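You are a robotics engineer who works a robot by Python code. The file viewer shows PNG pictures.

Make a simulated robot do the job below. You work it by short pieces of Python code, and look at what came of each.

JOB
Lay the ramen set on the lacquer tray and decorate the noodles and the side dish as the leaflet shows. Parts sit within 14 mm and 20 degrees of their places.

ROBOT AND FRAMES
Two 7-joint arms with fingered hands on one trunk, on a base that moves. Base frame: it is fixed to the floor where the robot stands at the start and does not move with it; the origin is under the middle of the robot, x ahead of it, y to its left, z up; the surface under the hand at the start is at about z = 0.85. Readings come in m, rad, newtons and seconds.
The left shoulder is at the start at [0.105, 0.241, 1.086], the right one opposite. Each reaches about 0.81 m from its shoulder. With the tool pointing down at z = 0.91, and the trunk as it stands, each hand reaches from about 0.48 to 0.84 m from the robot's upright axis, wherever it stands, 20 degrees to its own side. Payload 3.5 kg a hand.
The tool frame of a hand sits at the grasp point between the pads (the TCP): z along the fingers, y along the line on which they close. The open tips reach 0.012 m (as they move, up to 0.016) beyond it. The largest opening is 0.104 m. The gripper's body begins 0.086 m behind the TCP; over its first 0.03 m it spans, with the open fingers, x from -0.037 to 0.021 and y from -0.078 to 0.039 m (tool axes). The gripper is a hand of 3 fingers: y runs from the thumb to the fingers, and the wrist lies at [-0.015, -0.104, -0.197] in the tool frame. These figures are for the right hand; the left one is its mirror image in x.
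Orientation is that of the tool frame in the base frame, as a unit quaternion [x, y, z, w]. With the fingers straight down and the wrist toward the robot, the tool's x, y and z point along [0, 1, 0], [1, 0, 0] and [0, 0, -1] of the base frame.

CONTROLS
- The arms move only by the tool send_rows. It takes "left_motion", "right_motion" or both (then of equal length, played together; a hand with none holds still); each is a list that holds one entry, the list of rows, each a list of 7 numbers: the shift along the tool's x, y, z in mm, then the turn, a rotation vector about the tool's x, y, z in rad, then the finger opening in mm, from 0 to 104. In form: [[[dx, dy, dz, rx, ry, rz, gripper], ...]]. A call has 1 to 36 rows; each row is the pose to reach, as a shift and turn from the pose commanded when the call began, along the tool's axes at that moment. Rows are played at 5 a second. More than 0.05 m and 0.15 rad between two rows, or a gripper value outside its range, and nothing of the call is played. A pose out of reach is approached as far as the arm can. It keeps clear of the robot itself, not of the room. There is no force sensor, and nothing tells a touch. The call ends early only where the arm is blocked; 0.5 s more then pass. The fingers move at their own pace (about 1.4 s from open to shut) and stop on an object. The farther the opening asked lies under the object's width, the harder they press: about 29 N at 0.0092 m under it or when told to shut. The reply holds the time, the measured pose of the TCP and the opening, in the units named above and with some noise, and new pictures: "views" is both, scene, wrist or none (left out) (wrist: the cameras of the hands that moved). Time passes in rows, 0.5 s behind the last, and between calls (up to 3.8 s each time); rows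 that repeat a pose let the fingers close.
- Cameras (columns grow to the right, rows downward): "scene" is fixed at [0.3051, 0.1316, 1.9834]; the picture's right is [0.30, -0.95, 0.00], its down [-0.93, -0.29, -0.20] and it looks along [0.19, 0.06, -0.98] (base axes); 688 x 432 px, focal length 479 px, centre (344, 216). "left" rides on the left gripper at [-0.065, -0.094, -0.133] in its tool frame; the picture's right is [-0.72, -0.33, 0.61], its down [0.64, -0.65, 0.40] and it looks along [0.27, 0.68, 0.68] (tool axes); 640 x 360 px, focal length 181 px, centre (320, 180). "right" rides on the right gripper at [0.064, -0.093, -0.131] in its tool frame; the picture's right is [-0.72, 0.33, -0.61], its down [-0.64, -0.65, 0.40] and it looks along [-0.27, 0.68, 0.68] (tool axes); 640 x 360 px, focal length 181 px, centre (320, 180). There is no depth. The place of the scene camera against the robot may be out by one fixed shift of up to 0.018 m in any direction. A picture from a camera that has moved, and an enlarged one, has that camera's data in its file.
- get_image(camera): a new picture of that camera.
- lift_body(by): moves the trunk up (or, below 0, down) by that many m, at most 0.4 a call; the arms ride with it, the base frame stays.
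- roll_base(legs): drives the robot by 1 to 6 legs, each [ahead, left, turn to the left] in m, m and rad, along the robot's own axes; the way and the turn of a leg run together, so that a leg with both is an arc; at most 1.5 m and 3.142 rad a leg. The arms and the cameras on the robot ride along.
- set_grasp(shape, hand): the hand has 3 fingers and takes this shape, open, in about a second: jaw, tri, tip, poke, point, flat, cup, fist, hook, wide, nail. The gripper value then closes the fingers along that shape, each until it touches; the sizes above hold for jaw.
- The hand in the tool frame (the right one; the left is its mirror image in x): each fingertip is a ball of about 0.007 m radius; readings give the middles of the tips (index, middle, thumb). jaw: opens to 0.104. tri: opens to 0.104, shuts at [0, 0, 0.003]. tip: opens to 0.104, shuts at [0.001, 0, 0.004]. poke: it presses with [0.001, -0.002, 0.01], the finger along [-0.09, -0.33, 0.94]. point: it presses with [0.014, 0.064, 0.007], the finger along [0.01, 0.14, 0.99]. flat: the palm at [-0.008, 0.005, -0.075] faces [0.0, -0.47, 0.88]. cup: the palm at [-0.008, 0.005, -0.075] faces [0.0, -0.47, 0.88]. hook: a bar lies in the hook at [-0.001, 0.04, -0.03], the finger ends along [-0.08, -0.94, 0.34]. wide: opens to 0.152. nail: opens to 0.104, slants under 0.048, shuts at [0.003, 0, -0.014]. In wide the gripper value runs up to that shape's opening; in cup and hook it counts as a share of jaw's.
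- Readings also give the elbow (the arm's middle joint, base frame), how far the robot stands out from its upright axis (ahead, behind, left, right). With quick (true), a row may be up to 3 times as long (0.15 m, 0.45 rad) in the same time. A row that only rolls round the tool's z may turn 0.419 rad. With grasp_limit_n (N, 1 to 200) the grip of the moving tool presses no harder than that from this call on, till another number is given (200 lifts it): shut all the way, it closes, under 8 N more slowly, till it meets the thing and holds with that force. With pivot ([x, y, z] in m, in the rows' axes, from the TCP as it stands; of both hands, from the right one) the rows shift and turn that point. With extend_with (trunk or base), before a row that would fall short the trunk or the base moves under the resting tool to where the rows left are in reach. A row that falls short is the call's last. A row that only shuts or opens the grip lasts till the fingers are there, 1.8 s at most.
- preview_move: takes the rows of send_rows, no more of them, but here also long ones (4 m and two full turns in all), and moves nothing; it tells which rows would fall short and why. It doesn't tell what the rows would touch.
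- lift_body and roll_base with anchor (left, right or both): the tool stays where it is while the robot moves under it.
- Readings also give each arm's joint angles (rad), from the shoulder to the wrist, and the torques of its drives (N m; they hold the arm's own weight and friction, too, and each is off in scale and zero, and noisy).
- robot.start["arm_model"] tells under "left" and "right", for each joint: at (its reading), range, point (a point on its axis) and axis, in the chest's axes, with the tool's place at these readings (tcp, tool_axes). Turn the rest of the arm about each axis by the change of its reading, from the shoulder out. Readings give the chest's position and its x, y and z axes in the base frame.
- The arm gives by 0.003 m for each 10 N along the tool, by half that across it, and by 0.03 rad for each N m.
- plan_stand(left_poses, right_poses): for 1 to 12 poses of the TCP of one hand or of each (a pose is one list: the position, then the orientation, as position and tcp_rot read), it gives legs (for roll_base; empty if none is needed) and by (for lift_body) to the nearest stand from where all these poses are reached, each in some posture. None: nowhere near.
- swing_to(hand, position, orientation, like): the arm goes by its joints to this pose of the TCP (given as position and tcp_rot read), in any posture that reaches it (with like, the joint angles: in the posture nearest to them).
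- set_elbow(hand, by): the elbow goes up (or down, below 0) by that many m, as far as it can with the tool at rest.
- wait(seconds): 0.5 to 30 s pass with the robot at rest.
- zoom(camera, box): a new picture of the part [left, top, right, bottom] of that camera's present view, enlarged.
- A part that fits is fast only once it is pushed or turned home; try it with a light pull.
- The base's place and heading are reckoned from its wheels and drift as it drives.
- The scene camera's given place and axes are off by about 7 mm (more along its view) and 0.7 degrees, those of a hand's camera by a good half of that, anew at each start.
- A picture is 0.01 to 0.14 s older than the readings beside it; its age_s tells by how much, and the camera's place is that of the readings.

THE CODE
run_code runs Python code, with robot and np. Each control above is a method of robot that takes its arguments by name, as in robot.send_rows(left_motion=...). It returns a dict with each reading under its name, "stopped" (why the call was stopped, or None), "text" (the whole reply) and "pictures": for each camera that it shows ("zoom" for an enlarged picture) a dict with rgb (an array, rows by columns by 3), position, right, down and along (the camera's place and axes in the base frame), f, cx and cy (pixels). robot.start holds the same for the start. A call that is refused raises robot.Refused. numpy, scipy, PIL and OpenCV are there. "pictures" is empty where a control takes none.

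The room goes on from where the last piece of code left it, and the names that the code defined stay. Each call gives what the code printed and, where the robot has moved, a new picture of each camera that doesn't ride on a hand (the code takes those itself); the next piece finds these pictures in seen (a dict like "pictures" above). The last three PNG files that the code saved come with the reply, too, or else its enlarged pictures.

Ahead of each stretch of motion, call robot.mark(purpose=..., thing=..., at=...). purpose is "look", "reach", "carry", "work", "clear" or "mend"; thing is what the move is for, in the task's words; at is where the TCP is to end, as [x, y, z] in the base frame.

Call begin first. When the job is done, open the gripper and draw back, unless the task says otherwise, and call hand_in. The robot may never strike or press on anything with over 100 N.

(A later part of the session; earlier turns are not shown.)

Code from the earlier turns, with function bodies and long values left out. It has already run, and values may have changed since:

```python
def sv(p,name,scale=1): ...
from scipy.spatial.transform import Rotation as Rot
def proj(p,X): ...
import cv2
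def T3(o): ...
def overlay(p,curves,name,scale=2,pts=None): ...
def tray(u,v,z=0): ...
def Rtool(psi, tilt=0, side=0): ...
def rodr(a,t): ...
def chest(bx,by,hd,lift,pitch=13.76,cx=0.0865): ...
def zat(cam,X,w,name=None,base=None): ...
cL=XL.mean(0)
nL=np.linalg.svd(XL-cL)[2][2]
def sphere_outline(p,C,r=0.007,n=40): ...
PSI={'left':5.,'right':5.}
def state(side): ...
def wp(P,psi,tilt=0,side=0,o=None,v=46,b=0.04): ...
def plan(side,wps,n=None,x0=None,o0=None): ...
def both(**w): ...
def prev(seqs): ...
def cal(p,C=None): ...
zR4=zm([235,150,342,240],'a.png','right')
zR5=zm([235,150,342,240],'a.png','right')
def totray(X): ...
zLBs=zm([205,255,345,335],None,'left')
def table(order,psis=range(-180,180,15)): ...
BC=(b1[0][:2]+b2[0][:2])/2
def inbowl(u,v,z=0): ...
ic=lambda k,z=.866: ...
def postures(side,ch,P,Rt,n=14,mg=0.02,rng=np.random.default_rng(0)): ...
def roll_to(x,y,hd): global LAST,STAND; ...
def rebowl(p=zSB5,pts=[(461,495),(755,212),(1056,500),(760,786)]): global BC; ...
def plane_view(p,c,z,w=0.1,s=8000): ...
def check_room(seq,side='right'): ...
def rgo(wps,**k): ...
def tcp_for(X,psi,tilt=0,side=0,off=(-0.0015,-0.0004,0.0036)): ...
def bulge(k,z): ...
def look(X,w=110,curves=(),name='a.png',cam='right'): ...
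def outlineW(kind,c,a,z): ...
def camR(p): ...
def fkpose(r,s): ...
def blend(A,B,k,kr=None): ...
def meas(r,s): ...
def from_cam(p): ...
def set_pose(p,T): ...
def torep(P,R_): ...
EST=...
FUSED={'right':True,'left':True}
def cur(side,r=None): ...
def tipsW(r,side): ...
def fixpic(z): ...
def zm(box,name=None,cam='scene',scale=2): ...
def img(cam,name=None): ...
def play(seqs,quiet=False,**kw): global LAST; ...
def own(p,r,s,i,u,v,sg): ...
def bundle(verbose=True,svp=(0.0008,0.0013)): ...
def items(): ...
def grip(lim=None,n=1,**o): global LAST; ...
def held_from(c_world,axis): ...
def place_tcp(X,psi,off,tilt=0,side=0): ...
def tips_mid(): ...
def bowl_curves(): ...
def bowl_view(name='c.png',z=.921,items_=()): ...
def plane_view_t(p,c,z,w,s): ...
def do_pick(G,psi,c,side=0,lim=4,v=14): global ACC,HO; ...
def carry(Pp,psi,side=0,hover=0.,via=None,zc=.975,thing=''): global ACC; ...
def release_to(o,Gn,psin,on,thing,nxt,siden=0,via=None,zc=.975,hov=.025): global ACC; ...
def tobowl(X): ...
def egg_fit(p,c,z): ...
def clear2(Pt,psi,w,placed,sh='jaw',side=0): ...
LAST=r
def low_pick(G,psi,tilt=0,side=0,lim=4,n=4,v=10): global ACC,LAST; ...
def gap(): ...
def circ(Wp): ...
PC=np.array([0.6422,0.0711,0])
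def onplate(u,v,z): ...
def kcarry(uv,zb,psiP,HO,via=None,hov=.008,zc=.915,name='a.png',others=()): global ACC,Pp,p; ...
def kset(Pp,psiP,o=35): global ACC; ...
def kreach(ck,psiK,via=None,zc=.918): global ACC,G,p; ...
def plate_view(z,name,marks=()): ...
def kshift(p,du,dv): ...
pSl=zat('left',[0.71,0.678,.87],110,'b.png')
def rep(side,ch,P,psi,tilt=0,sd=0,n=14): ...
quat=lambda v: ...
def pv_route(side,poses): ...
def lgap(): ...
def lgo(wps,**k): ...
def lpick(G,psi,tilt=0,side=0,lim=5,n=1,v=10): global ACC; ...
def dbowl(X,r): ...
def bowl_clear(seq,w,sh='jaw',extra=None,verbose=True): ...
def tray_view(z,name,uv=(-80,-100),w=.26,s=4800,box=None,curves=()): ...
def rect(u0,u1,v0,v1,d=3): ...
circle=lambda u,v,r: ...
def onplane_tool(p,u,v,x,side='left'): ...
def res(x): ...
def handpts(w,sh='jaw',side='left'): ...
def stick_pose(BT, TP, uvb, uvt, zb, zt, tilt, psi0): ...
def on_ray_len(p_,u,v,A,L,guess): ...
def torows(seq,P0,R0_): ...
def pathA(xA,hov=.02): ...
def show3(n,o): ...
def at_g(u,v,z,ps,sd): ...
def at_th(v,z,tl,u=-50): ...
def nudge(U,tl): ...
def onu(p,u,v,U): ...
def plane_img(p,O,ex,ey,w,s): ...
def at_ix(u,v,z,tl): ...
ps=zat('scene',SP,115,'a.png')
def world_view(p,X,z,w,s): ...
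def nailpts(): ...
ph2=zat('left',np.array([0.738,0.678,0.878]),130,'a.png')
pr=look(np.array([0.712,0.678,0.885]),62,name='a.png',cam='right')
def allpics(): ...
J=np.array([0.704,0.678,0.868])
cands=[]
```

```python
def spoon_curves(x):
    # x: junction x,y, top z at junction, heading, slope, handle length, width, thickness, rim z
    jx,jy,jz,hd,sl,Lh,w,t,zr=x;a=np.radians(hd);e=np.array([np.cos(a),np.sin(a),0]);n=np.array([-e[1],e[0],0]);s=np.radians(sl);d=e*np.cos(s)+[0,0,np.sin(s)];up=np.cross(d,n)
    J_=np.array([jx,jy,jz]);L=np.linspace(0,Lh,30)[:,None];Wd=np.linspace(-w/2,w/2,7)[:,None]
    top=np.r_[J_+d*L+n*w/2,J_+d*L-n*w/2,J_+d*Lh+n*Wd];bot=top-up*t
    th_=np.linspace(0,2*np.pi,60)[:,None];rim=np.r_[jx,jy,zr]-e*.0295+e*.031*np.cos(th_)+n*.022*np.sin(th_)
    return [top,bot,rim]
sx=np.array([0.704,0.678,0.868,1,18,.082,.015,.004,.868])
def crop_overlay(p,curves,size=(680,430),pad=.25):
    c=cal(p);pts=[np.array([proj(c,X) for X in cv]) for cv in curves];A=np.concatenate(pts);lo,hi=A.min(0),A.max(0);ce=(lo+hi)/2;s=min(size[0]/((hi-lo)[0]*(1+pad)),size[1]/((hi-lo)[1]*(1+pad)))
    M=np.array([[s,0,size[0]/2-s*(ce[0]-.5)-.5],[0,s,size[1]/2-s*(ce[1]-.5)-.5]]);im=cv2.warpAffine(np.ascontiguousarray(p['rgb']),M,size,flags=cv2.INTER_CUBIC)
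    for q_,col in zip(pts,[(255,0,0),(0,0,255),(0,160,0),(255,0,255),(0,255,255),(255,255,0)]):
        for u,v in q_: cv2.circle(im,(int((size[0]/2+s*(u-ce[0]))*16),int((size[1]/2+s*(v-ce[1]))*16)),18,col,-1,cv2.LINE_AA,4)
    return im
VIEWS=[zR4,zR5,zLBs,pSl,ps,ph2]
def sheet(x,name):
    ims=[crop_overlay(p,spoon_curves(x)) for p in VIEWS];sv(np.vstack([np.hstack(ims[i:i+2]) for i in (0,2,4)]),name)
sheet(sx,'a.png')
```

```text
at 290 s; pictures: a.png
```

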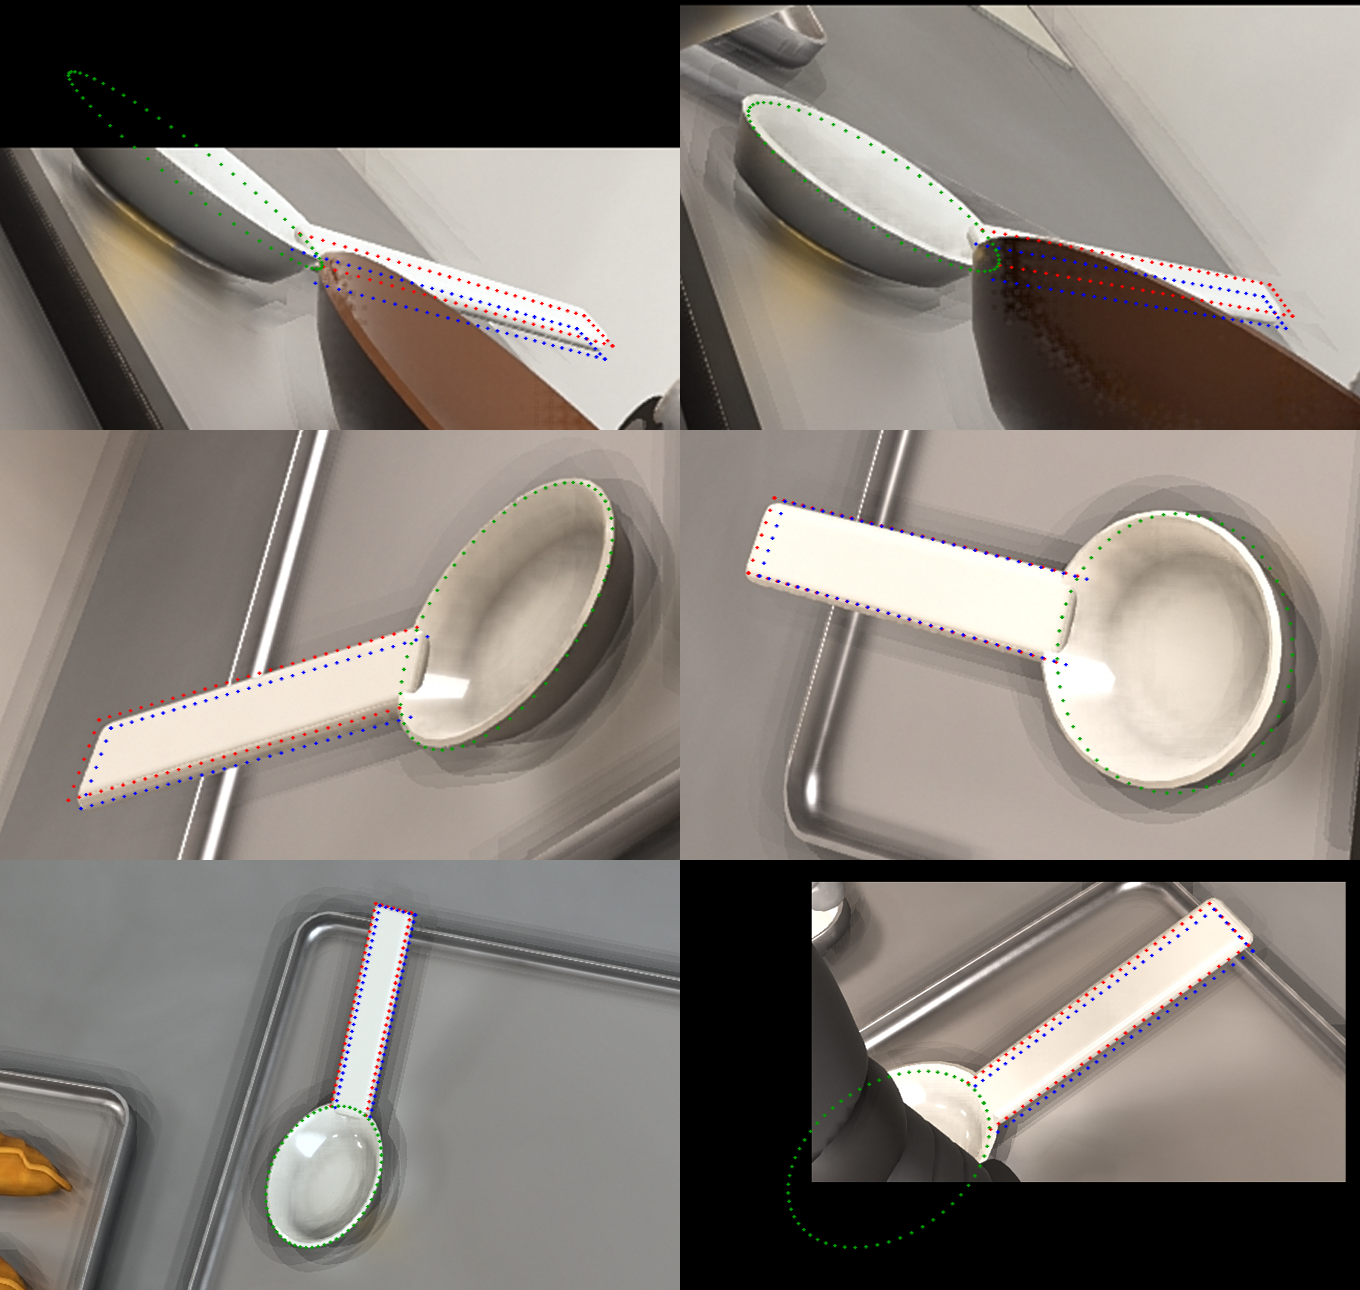

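```python
sx=np.array([0.7042,0.6788,0.8692,1,18,.082,.015,.004,.869])
Hc=np.array([0.723,0.6792,0.8692-.002/np.cos(np.radians(18))+(0.723-0.7042)*np.tan(np.radians(18))-0.0008])
G=Hc-Rtool(91,0,-18)@np.array([0,0,0.0035]);print(Hc,G)
ACC=18.
lgo([wp(G+[-.006,0,.02],91,0,-18,o=30,v=7,b=.005),wp(G,91,0,-18,v=7)])
print(LAST['left_fingertips'],tipsW(LAST,'left'))
pg=zat('left',Hc,170);overlay(pg,spoon_curves(sx)+[sphere_outline(pg,c) for c in tipsW(LAST,'left')],'a.png');sv(pg,'b.png',2)
```

```text
[0.723  0.6792 0.8724] [0.7219 0.6792 0.8757]
8 rows: every row is in reach
left fingertips at the last pose, as now bent (base frame): [[0.726, 0.732, 0.874], [0.711, 0.73, 0.868], [0.723, 0.616, 0.874]]
  off mm [ 0.1 -0.7 -0.5] mrad [ 1.  4. -0.]
left at [  0.722    0.6789   0.8755  90.9906   0.0252 -17.9073] w 0.0296 elbow [0.3971, 0.6951, 1.0819] q [1.836, 0.511, -1.684, 1.211, 0.93, -1.623, 2.265]
t 291.5 chest [0.1535, 0.2933, 1.0853] stopped None []
[[-0.006, 0.0221, 0.0038], [0.0113, 0.0218, 0.0042], [-0.0004, -0.024, 0.0035]] [[0.7285 0.7011 0.8738]
 [0.7121 0.7005 0.8681]
 [0.7238 0.6549 0.8723]]
at 292 s; pictures: scene, a.png, b.png
```

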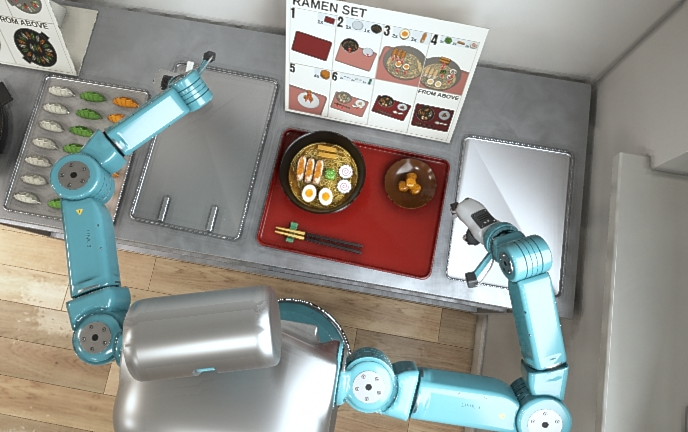

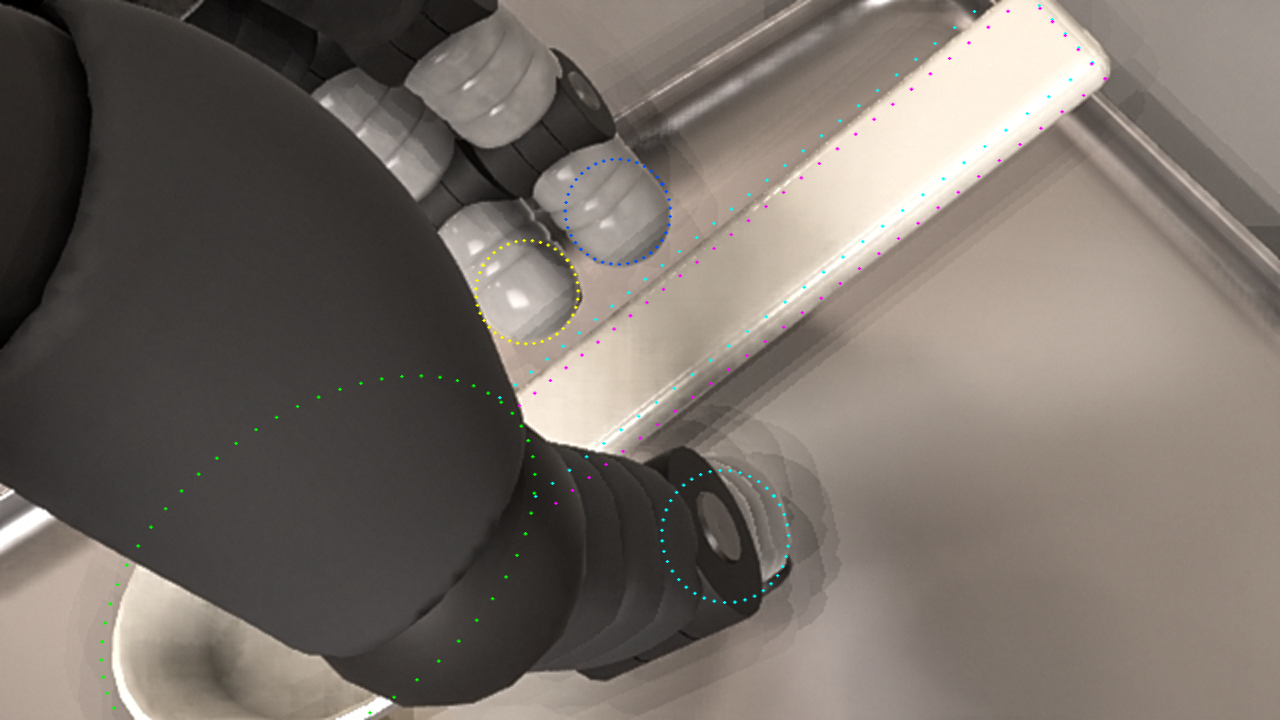

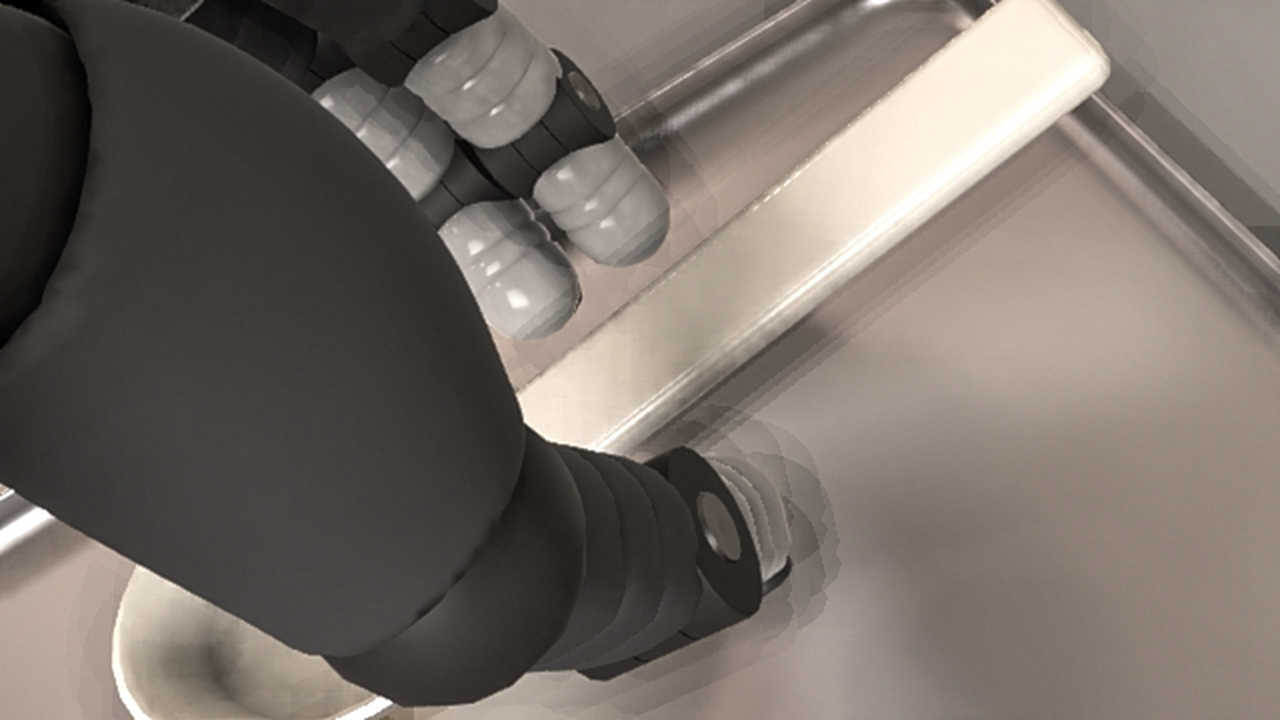

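```python
EST['left']=blend(torep(G,Rtool(91,0,-18)),meas(LAST,'left'),0.05)
grip(left=0,lim=7);print(lgap(),LAST['left_joint torques'])
pg2=zat('left',Hc,170);overlay(pg2,spoon_curves(sx)+[sphere_outline(pg2,c) for c in tipsW(LAST,'left')],'a.png')
```

```text
left w 0.0132 tips [[-0.0062, 0.0121, 0.0036], [0.0111, 0.0132, 0.0047], [-0.0001, -0.0142, 0.003]] off [-0.2 -0.8 -0.2] t 293.0
(np.float64(12.3), np.float64(13.4)) [15.75, -0.39, 4.91, -0.69, -0.61, -0.09, -0.01]
at 293 s; pictures: scene, a.png
```

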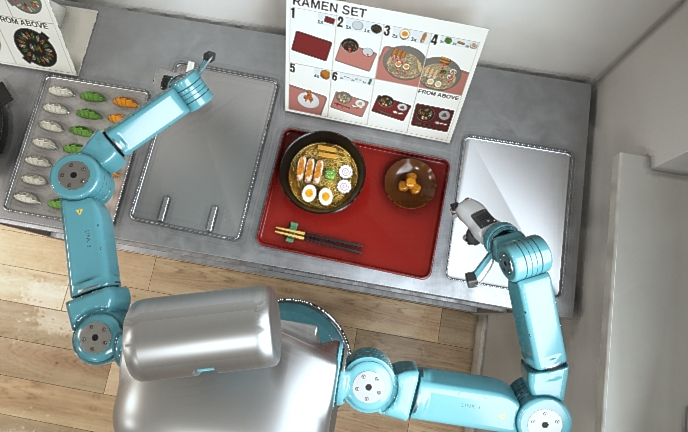

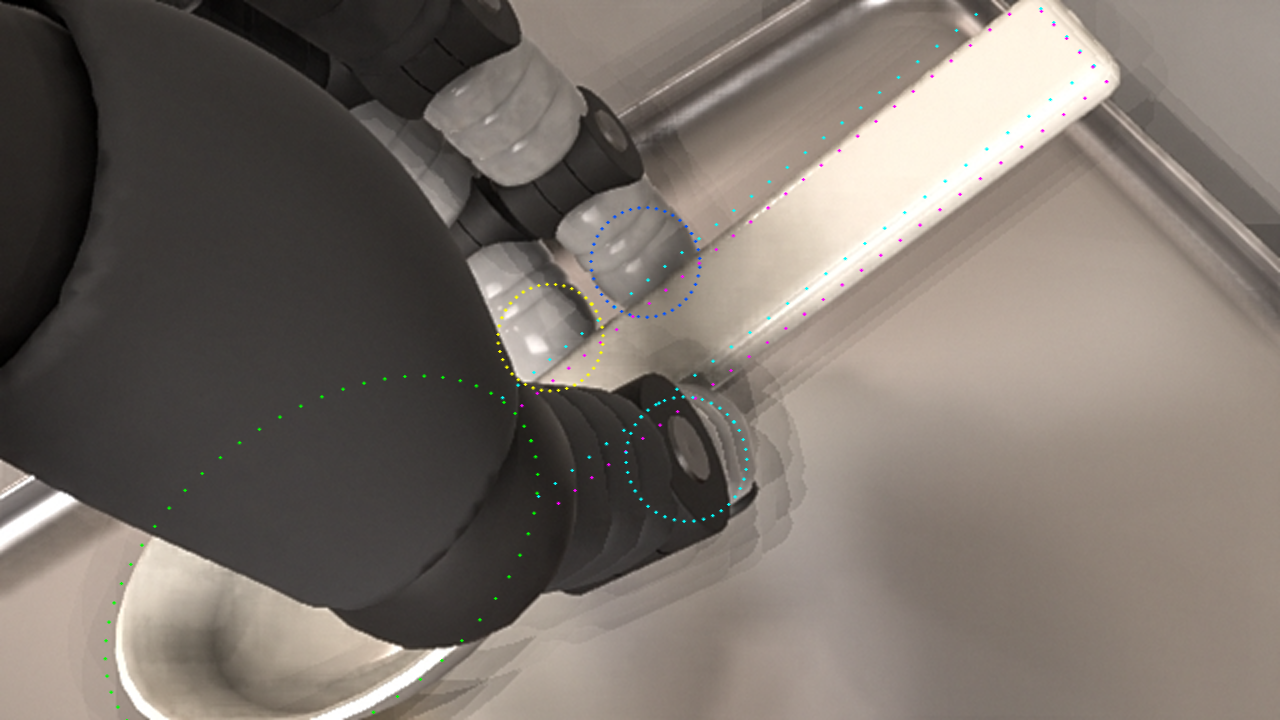

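```python
R0s=Rtool(91,0,-18)
sx2=sx.copy();sx2[1]-=0.0012;sx2[3]=0.6
SPT=[(c-G)@R0s for c in spoon_curves(sx2)]     # spoon in the tool frame
def spoon_now(x=None):
    if x is None: P,Rt=cur('left')
    else: P,Rt=x[:3],Rtool(*x[3:])
    return [P+c@Rt.T for c in SPT]
PLs=np.r_[tray(117.5,-48.5,0.8772),5.2,0,-18]
robot.mark(purpose='carry',thing='spoon',at=[float(a) for a in PLs[:3]])
ACC=14.
lgo([wp(G+[-.004,-.002,.028],91,0,-18,v=12)]);print(lgap())
pg3=zat('left',Hc+[0,0,.028],190);overlay(pg3,spoon_now()+[sphere_outline(pg3,c) for c in tipsW(LAST,'left')],'a.png')
def pose7(x):
    p,R_=torep(x[:3],Rtool(*x[3:]));return [*map(float,p),*map(float,Rot.from_matrix(R_).as_quat())]
poses=[PLs,PLs+[0,0,.03,0,0,0],PLs+[0.01,.02,.10,0,0,0]]
r=robot.plan_stand(left_poses=[pose7(x) for x in poses]);print(r['text'][:500])
for hd in (-5,-7,-9,-11):
    print(hd,[rep('left',chest(0.068,0.282,hd,0),x[:3],*x[3:])[0] if rep('left',chest(0.068,0.282,hd,0),x[:3],*x[3:]) else None for x in poses])
```

```text
4 rows: every row is in reach
left fingertips at the last pose, as now bent (base frame): [[0.724, 0.686, 0.902], [0.708, 0.685, 0.896], [0.718, 0.659, 0.901]]
  off mm [ 1.  -0.2 -0.7] mrad [ 2.  3. -1.]
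left at [  0.7183   0.6771   0.9035  90.9707   0.0471 -17.9349] w 0.0129 elbow [0.395, 0.6929, 1.0957] q [1.876, 0.525, -1.658, 1.246, 0.942, -1.677, 2.244]
t 294.1 chest [0.1534, 0.2933, 1.0853] stopped None []
(np.float64(12.2), np.float64(13.4))
legs: [[0.0, -0.075, 0.0]]
by: 0.0
-5 [np.float64(0.22), np.float64(0.22), np.float64(0.29)]
-7 [np.float64(0.26), np.float64(0.26), np.float64(0.33)]
-9 [np.float64(0.3), np.float64(0.3), np.float64(0.38)]
-11 [np.float64(0.35), np.float64(0.35), np.float64(0.42)]
at 294 s; pictures: scene, a.png
```

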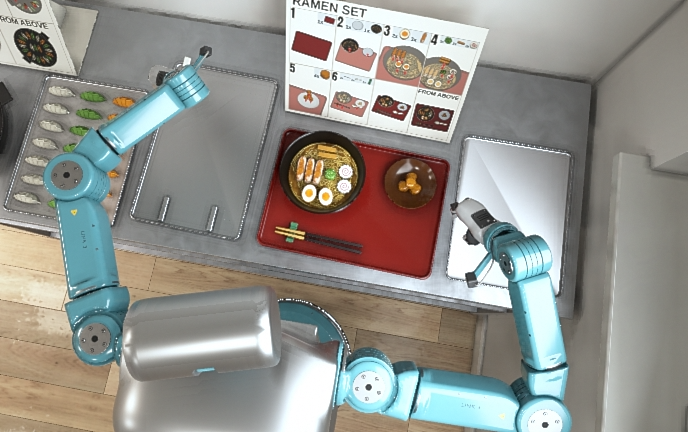

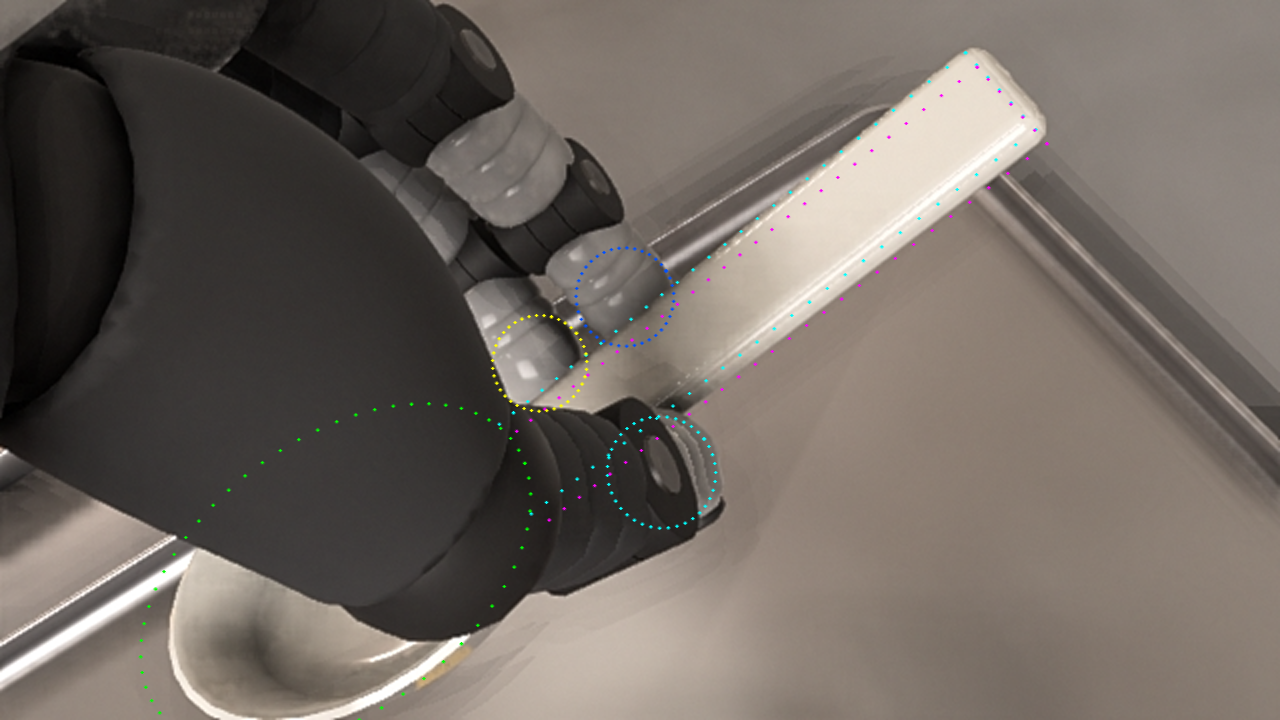

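```python
B0=np.array([0.0682,0.2817,0]);DH=-15.6
def turn(x,deg):
    return np.r_[B0+rodr(np.array([0,0,1.]),np.radians(deg))@(np.array(x[:3])-B0),x[3]+deg,x[4],x[5]]
M1=np.array([0.565,0.555,0.992,46,0,-18]);M1t=turn(M1,DH);print(M1t.round(3))
W1=[wp([0.69,0.665,0.95],84,0,-18,v=34,b=.04),wp(M1[:3],*M1[3:],v=40)]
W2_=[wp([0.565,0.24,1.0],16,0,-18,v=42,b=.05),wp([0.528,0.085,0.985],6,0,-18,v=30,b=.035),wp(PLs[:3]+[0,0,.022],*PLs[3:],v=22)]
sq1=both(left=W1);prev(sq1);check_room(sq1['left'],'left')
sq2=plan('left',W2_,x0=M1t,o0=0.)
bowlpts=np.array([[*(np.array([0.6747+a,0.6776+b,0.863])-G)@R0s,0.011] for a in (-.021,-.01,0,.01,.021) for b in (-.012,0,.012)])
EX=np.r_[bowlpts,np.c_[SPT[1][::4],np.full(len(SPT[1][::4]),.002)]]
arc=[(turn(M1,d),0.) for d in np.linspace(0,DH,8)]
bowl_clear(arc+sq2,13,'jaw',EX);check_room(arc+sq2,'left')
ends=np.array([spoon_now(x)[0][-4] for x,o in arc+sq2]);print('handle end to leaflet',(-(ends-cL)@(nL*np.sign(nL[0]))).min())
virt=sq1['left']+[(turn(x,-DH),o) for x,o in sq2]+[(turn(PLs,-DH),0.)]
prev({'left':virt})
```

```text
[  0.62    0.411   0.992  30.4     0.    -18.   ]
10 rows: every row is in reach
left fingertips at the last pose, as now bent (base frame): [[0.577, 0.555, 0.99], [0.566, 0.567, 0.985], [0.554, 0.54, 0.989]]
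room (sill/wall, leaflet, lowest): {'wrist': (np.float64(0.819), np.float64(1.0), np.float64(1.038)), 'cam': (np.float64(0.762), np.float64(0.296), np.float64(1.028)), 'knuckle': (np.float64(0.879), np.float64(1.0), np.float64(0.93)), 'palm': (np.float64(0.843), np.float64(1.0), np.float64(0.97))}
bowl clearance 23.6 mm at row 18 of 24, point [69. 12. -9. 11.] last row 59.6
room (sill/wall, leaflet, lowest): {'wrist': (np.float64(0.415), np.float64(0.318), np.float64(1.029)), 'cam': (np.float64(0.334), np.float64(0.283), np.float64(1.019)), 'knuckle': (np.float64(0.38), np.float64(0.143), np.float64(0.921)), 'palm': (np.float64(0.39), np.float64(0.222), np.float64(0.961))}
handle end to leaflet 0.15891284929227759
27 rows: every row is in reach
left fingertips at the last pose, as now bent (base frame): [[0.577, 0.19, 0.876], [0.572, 0.205, 0.871], [0.551, 0.186, 0.875]]
at 294 s; pictures: scene
```

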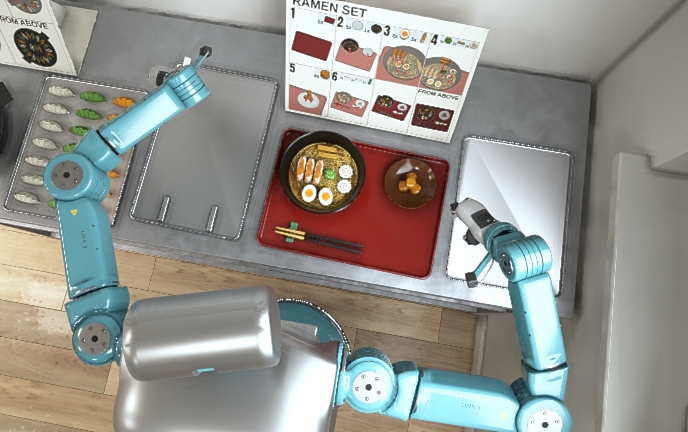

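```python
ACC=14.
play(sq1);print(lgap())
assert lgap()[0]>9
roll_to(0.0682,0.2817,np.degrees(0.133)+DH)
for s in ('left','right'):
    EST[s]=meas(LAST,s);FUSED[s]=False
PSI['left']=30.;PSI['right']=24.
print(state('left').round(4),state('right').round(4),lgap(),LAST['right_elbow'],LAST['stands out'])
pg4=zat('left',cur('left')[0],260);overlay(pg4,spoon_now()+[sphere_outline(pg4,c) for c in tipsW(LAST,'left')],'a.png')
def ring(C,R,z): return np.array([[C[0]+R*np.cos(a),C[1]+R*np.sin(a),z] for a in np.linspace(0,2*np.pi,72)])
RINGS=[ring(BC,.098,.9416),ring(PC,.062,.879)]
pr5=zat('right',tray(70,-30,0.87),330);overlay(pr5,RINGS+[np.array([tray(u,-101.5,0.863+(40-u)/140*.0069) for u in np.linspace(-170,40,30)])],'b.png')
pl6=img('left');overlay(pl6,RINGS,'c.png')
```

```text
off mm [-1.4 -0.6  0.5] mrad [ 2. -6.  1.]
left at [  0.5644   0.5548   0.9922  46.0183   0.1187 -18.0631] w 0.0129 elbow [0.3111, 0.7762, 1.1386] q [2.101, 0.899, -1.534, 2.224, 1.15, -1.674, 2.039]
t 296.5 chest [0.153, 0.2914, 1.0842] stopped None []
(np.float64(11.9), np.float64(13.1))
[0.0634, 0.2817, -0.129] None
left at [  0.5644   0.5548   0.9922  46.0183   0.1187 -18.0631] w 0.0144 elbow [0.4318, 0.6947, 1.1364] q [2.101, 0.897, -1.534, 2.22, 1.15, -1.674, 2.039]
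right at [ 0.55   -0.0501  0.9899 39.9307 -0.0134 -0.0763] w 0.0397 elbow [0.0985, -0.2723, 1.0853] q [1.977, 1.677, -1.333, 2.066, 1.834, -1.285, -0.134]
t 297.9 chest [0.1541, 0.2687, 1.0851] stopped None []
[  0.6193   0.4152   0.9924  30.8604   0.338  -18.1217] [ 0.4462 -0.1647  0.9904 24.5282 -0.0382 -0.162 ] (np.float64(11.5), np.float64(12.7)) [0.0985, -0.2723, 1.0853] [0.565, 0.24, 0.52, 0.604]
at 298 s; pictures: scene, a.png, b.png, c.png
```

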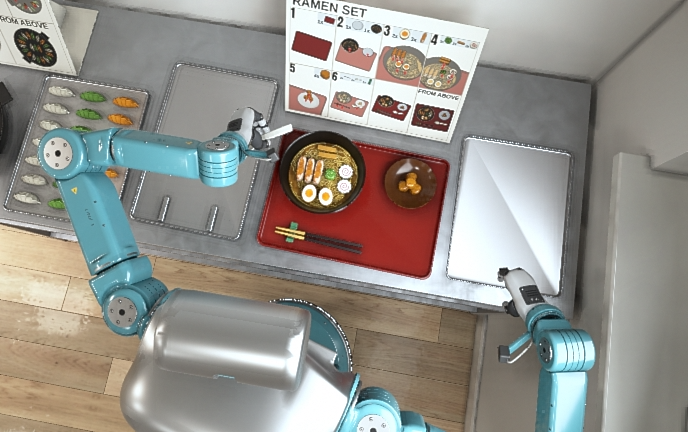

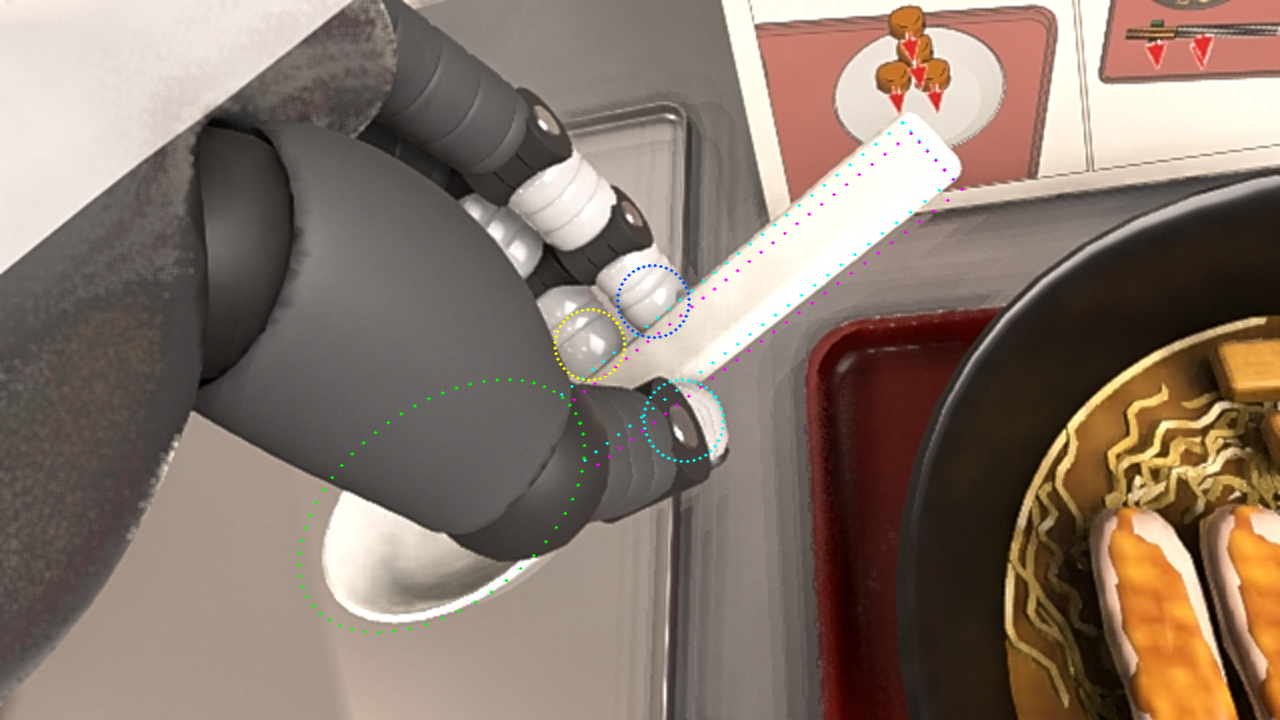

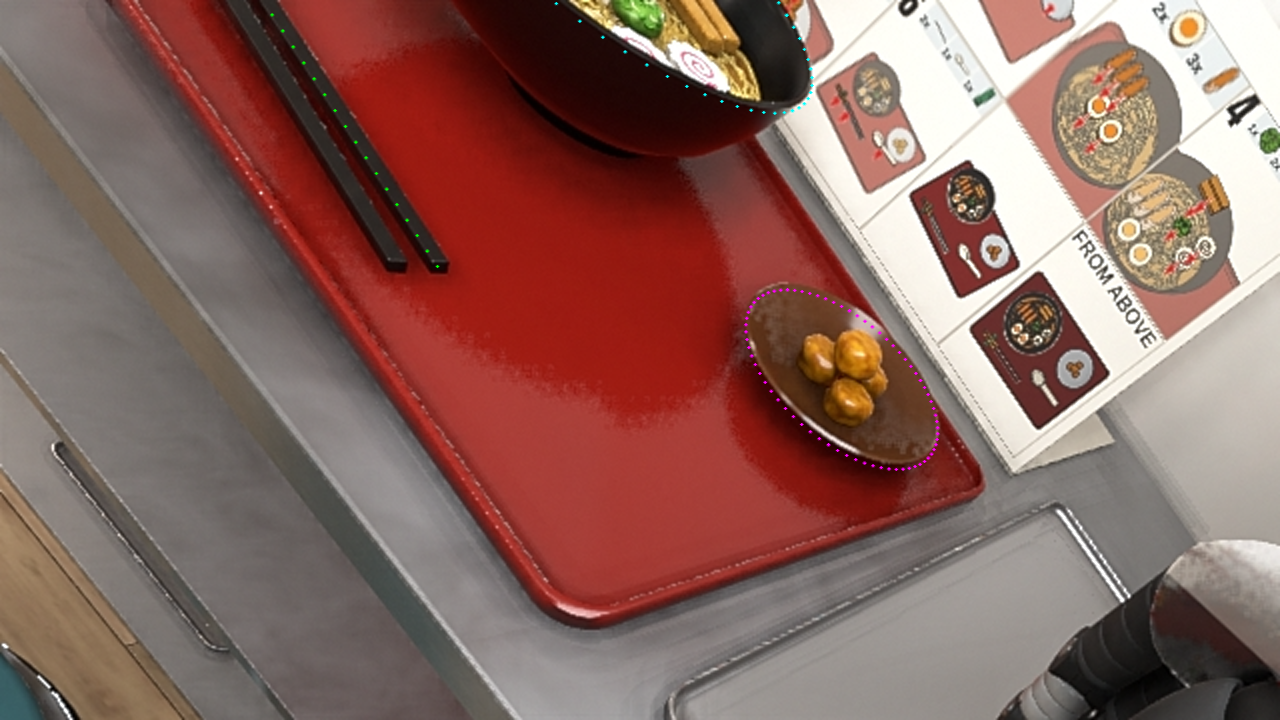

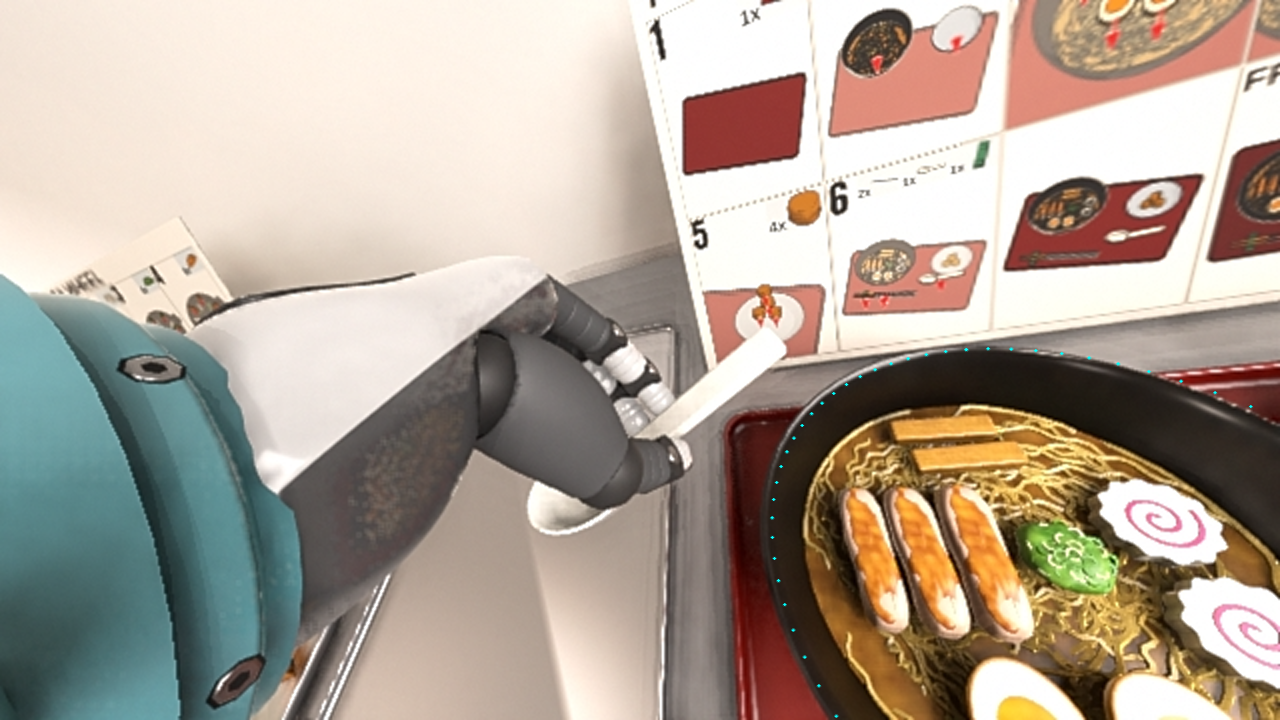

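```python
ACC=14.
sq2=both(left=W2_);ok=prev(sq2);cl=bowl_clear(sq2['left'],13,'jaw',EX);assert ok and cl>0.018
play(sq2);print(lgap())
def spoon_uv(): return [np.array([totray(X) for X in c]) for c in spoon_now()[::2]]
pg5=zat('left',cur('left')[0],260);overlay(pg5,spoon_now()+[sphere_outline(pg5,c) for c in tipsW(LAST,'left')],'a.png')
pr6=zat('right',tray(108,-50,0.885),150);overlay(pr6,spoon_now()+[sphere_outline(pr6,c) for c in tipsW(LAST,'left')]+RINGS,'b.png')
ps6=zat('scene',tray(108,-50,0.885),130);overlay(ps6,spoon_now(),'c.png')
```

```text
16 rows: every row is in reach
left fingertips at the last pose, as now bent (base frame): [[0.534, 0.055, 0.898], [0.534, 0.071, 0.894], [0.508, 0.058, 0.898]]
bowl clearance 23.6 mm at row 11 of 16, point [69. 12. -9. 11.] last row 59.6
  off mm [-0.7 -1.   1.1] mrad [ 1.  3. -2.]
left at [  0.5244   0.0648   0.8996   5.1487  -0.0576 -17.9693] w 0.0143 elbow [0.4823, 0.3953, 1.1044] q [1.913, -0.143, -1.635, 1.677, 0.953, -1.55, 2.176]
t 301.4 chest [0.154, 0.2684, 1.0848] stopped None []
(np.float64(11.5), np.float64(12.7))
at 301 s; pictures: scene, a.png, b.png, c.png
```

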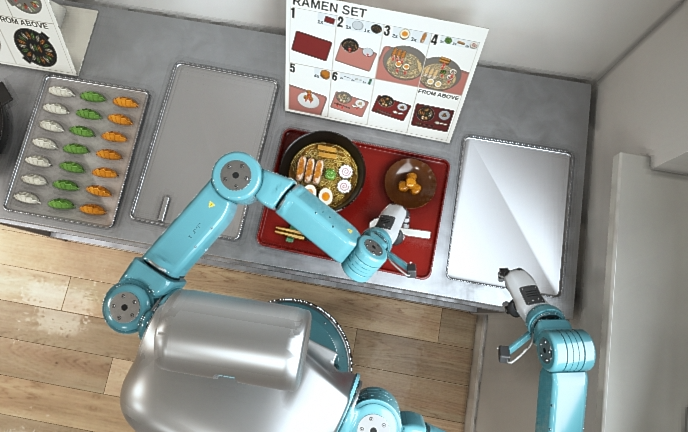

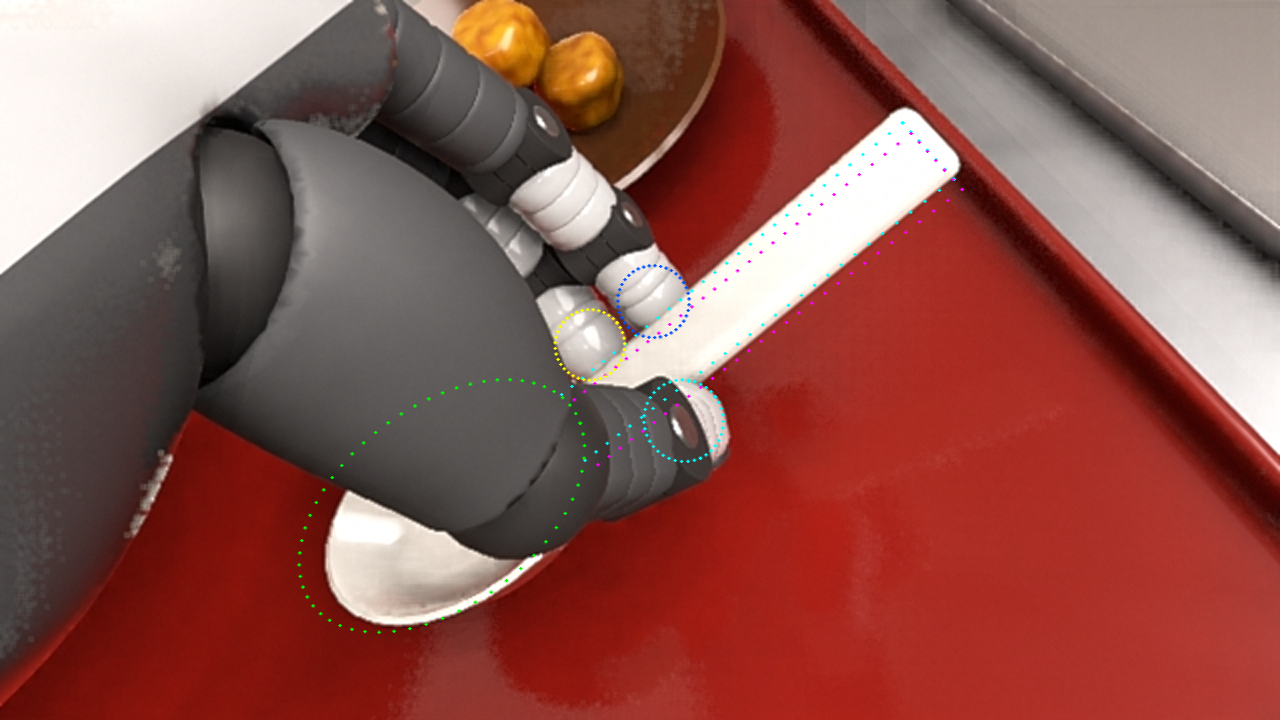

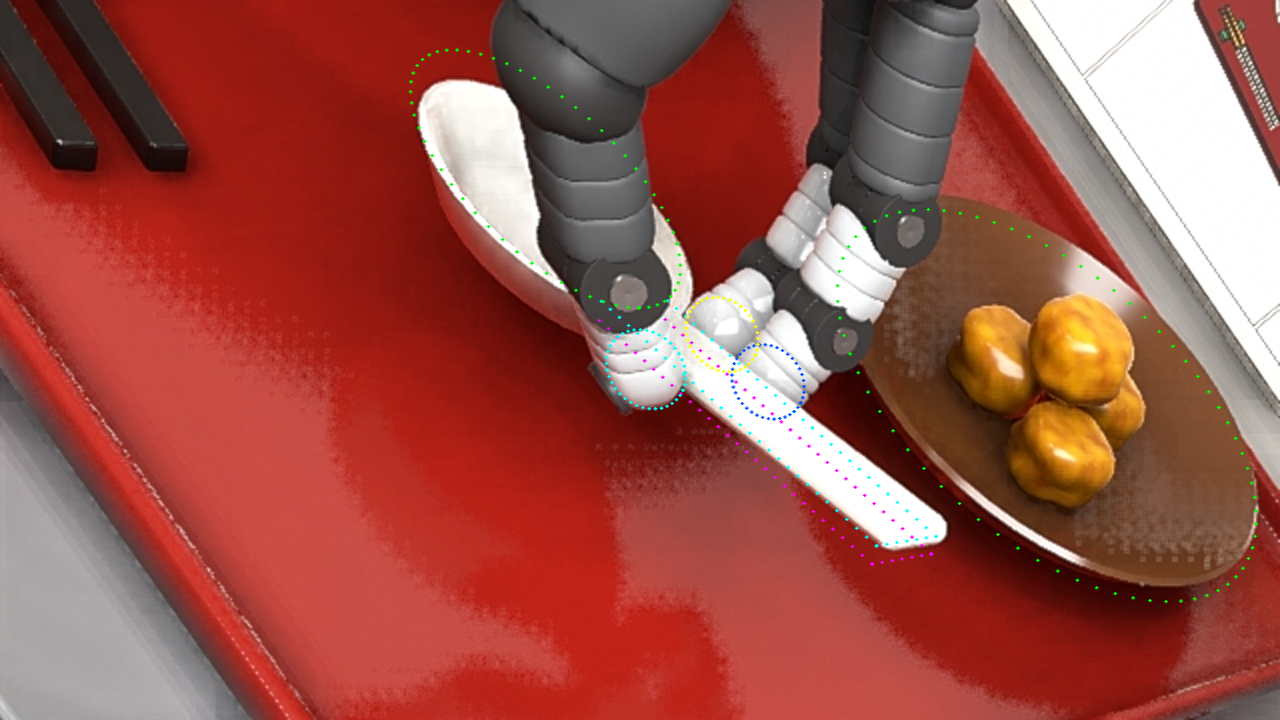

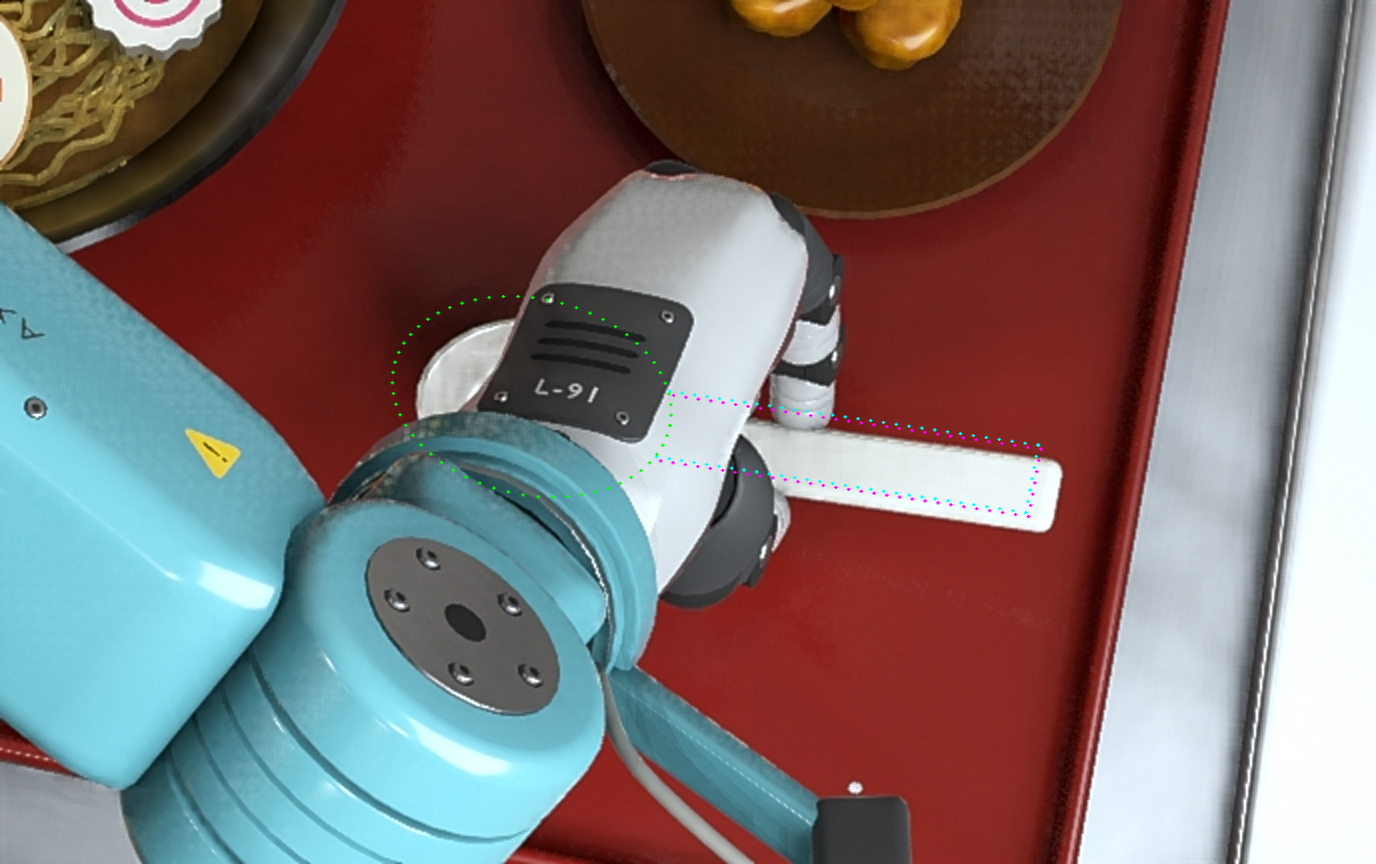

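```python
def droop(a,dy=0,dz=0,yaw=0,roll=0):
    Rm=Rot.from_rotvec(np.radians([roll,a,yaw])).as_matrix();c=np.array([0,-.001,.0035])
    return [(s-c)@Rm.T+c+[0,dy,dz] for s in SPT0]
SPT0=[s.copy() for s in SPT]
from scipy.optimize import least_squares
Pn,Rn=cur('left')
obsL={'rim':[(327,560),(335,513),(352,607),(400,625),(450,613),(500,585),(535,557)],'tl':[(700,277),(800,194),(895,112)],'end':[(932,130)]}
obsR={'rim':[(419,110),(430,87),(465,81),(500,88),(440,175),(485,230),(540,275),(680,250)],'tl':[(820,415),(940,515)],'end':[(920,543)]}
obsS={'rim':[(417,400),(428,365),(465,334),(510,321)],'tl':[(850,431),(1040,459)],'end':[(1057,497)]}
def dcurve(p,C,uv):
    c=cal(p);Q=np.array([proj(c,X) for X in C])*2;a,b=Q[:-1],Q[1:];t=np.clip(((uv-a)*(b-a)).sum(1)/((b-a)**2).sum(1),0,1);d=uv-(a+(b-a)*t[:,None]);i=np.argmin((d**2).sum(1));n=(b-a)[i];n=np.array([-n[1],n[0]])/np.linalg.norm(n)
    return d[i]@n/2/c['f']*((C[i]-c['position'])@c['along'])*1000
def res(x):
    S=droop(x[0],x[1]/1000,x[2]/1000,x[3],x[4]);out=[]
    for p,ob,sh in [(pg5,obsL,[0,0,0]),(pr6,obsR,[0,0,0]),(ps6,obsS,[x[5]/1000,x[6]/1000,0])]:
        Wd=[Pn+sh+s@Rn.T for s in S];cs={'rim':Wd[2],'tl':Wd[0][:30],'end':Wd[0][60:]}
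        for k,l in ob.items(): out+=[dcurve(p,cs[k],np.array(q,float)) for q in l]
    return np.r_[out,x[1]*.5,x[2]*.5,x[4]*.1]
fit=least_squares(res,np.array([-4,0,0,0,0,-3,-6.]),diff_step=None,x_scale=1.,method='trf');print(fit.x.round(2),res(fit.x).round(1))
SPT=droop(fit.x[0],fit.x[1]/1000,fit.x[2]/1000,fit.x[3],fit.x[4]);SH=np.array([fit.x[5],fit.x[6],0])/1000
rim=spoon_now()[2]+SH;print('rim tip',totray(rim[30]),rim[30][2],'rim by handle',totray(rim[0]),rim[0][2],'sides',rim[15][2],rim[44][2],'end',totray(spoon_now()[0][63]+SH),spoon_now()[0][63][2])
overlay(pr6,spoon_now(),'b.png');overlay(pg5,spoon_now(),'a.png');overlay(ps6,[c+SH for c in spoon_now()],'c.png')
```

```text
[-3.06  2.39  2.03 -0.16  0.42 -4.49 -6.09] [-1.3 -1.  -1.3  0.2  0.2  0.   0.3  0.2  0.6  0.6  3.   0.2  0.5  0.   0.1 -0.1 -0.4 -0.6  0.2 -2.2 -1.3  2.1  0.3  0.4  0.2 -0.1 -0.2  0.4  0.7  1.2  1.
  0. ]
rim tip [ 46.1236 -53.9652] 0.8868603981417917 rim by handle [107.9939 -52.8146] 0.8901260423978643 sides 0.8882499123597639 0.8886366410600937 end [183.0232 -52.6142] 0.9196729670129797
at 301 s; pictures: b.png, a.png, c.png
```

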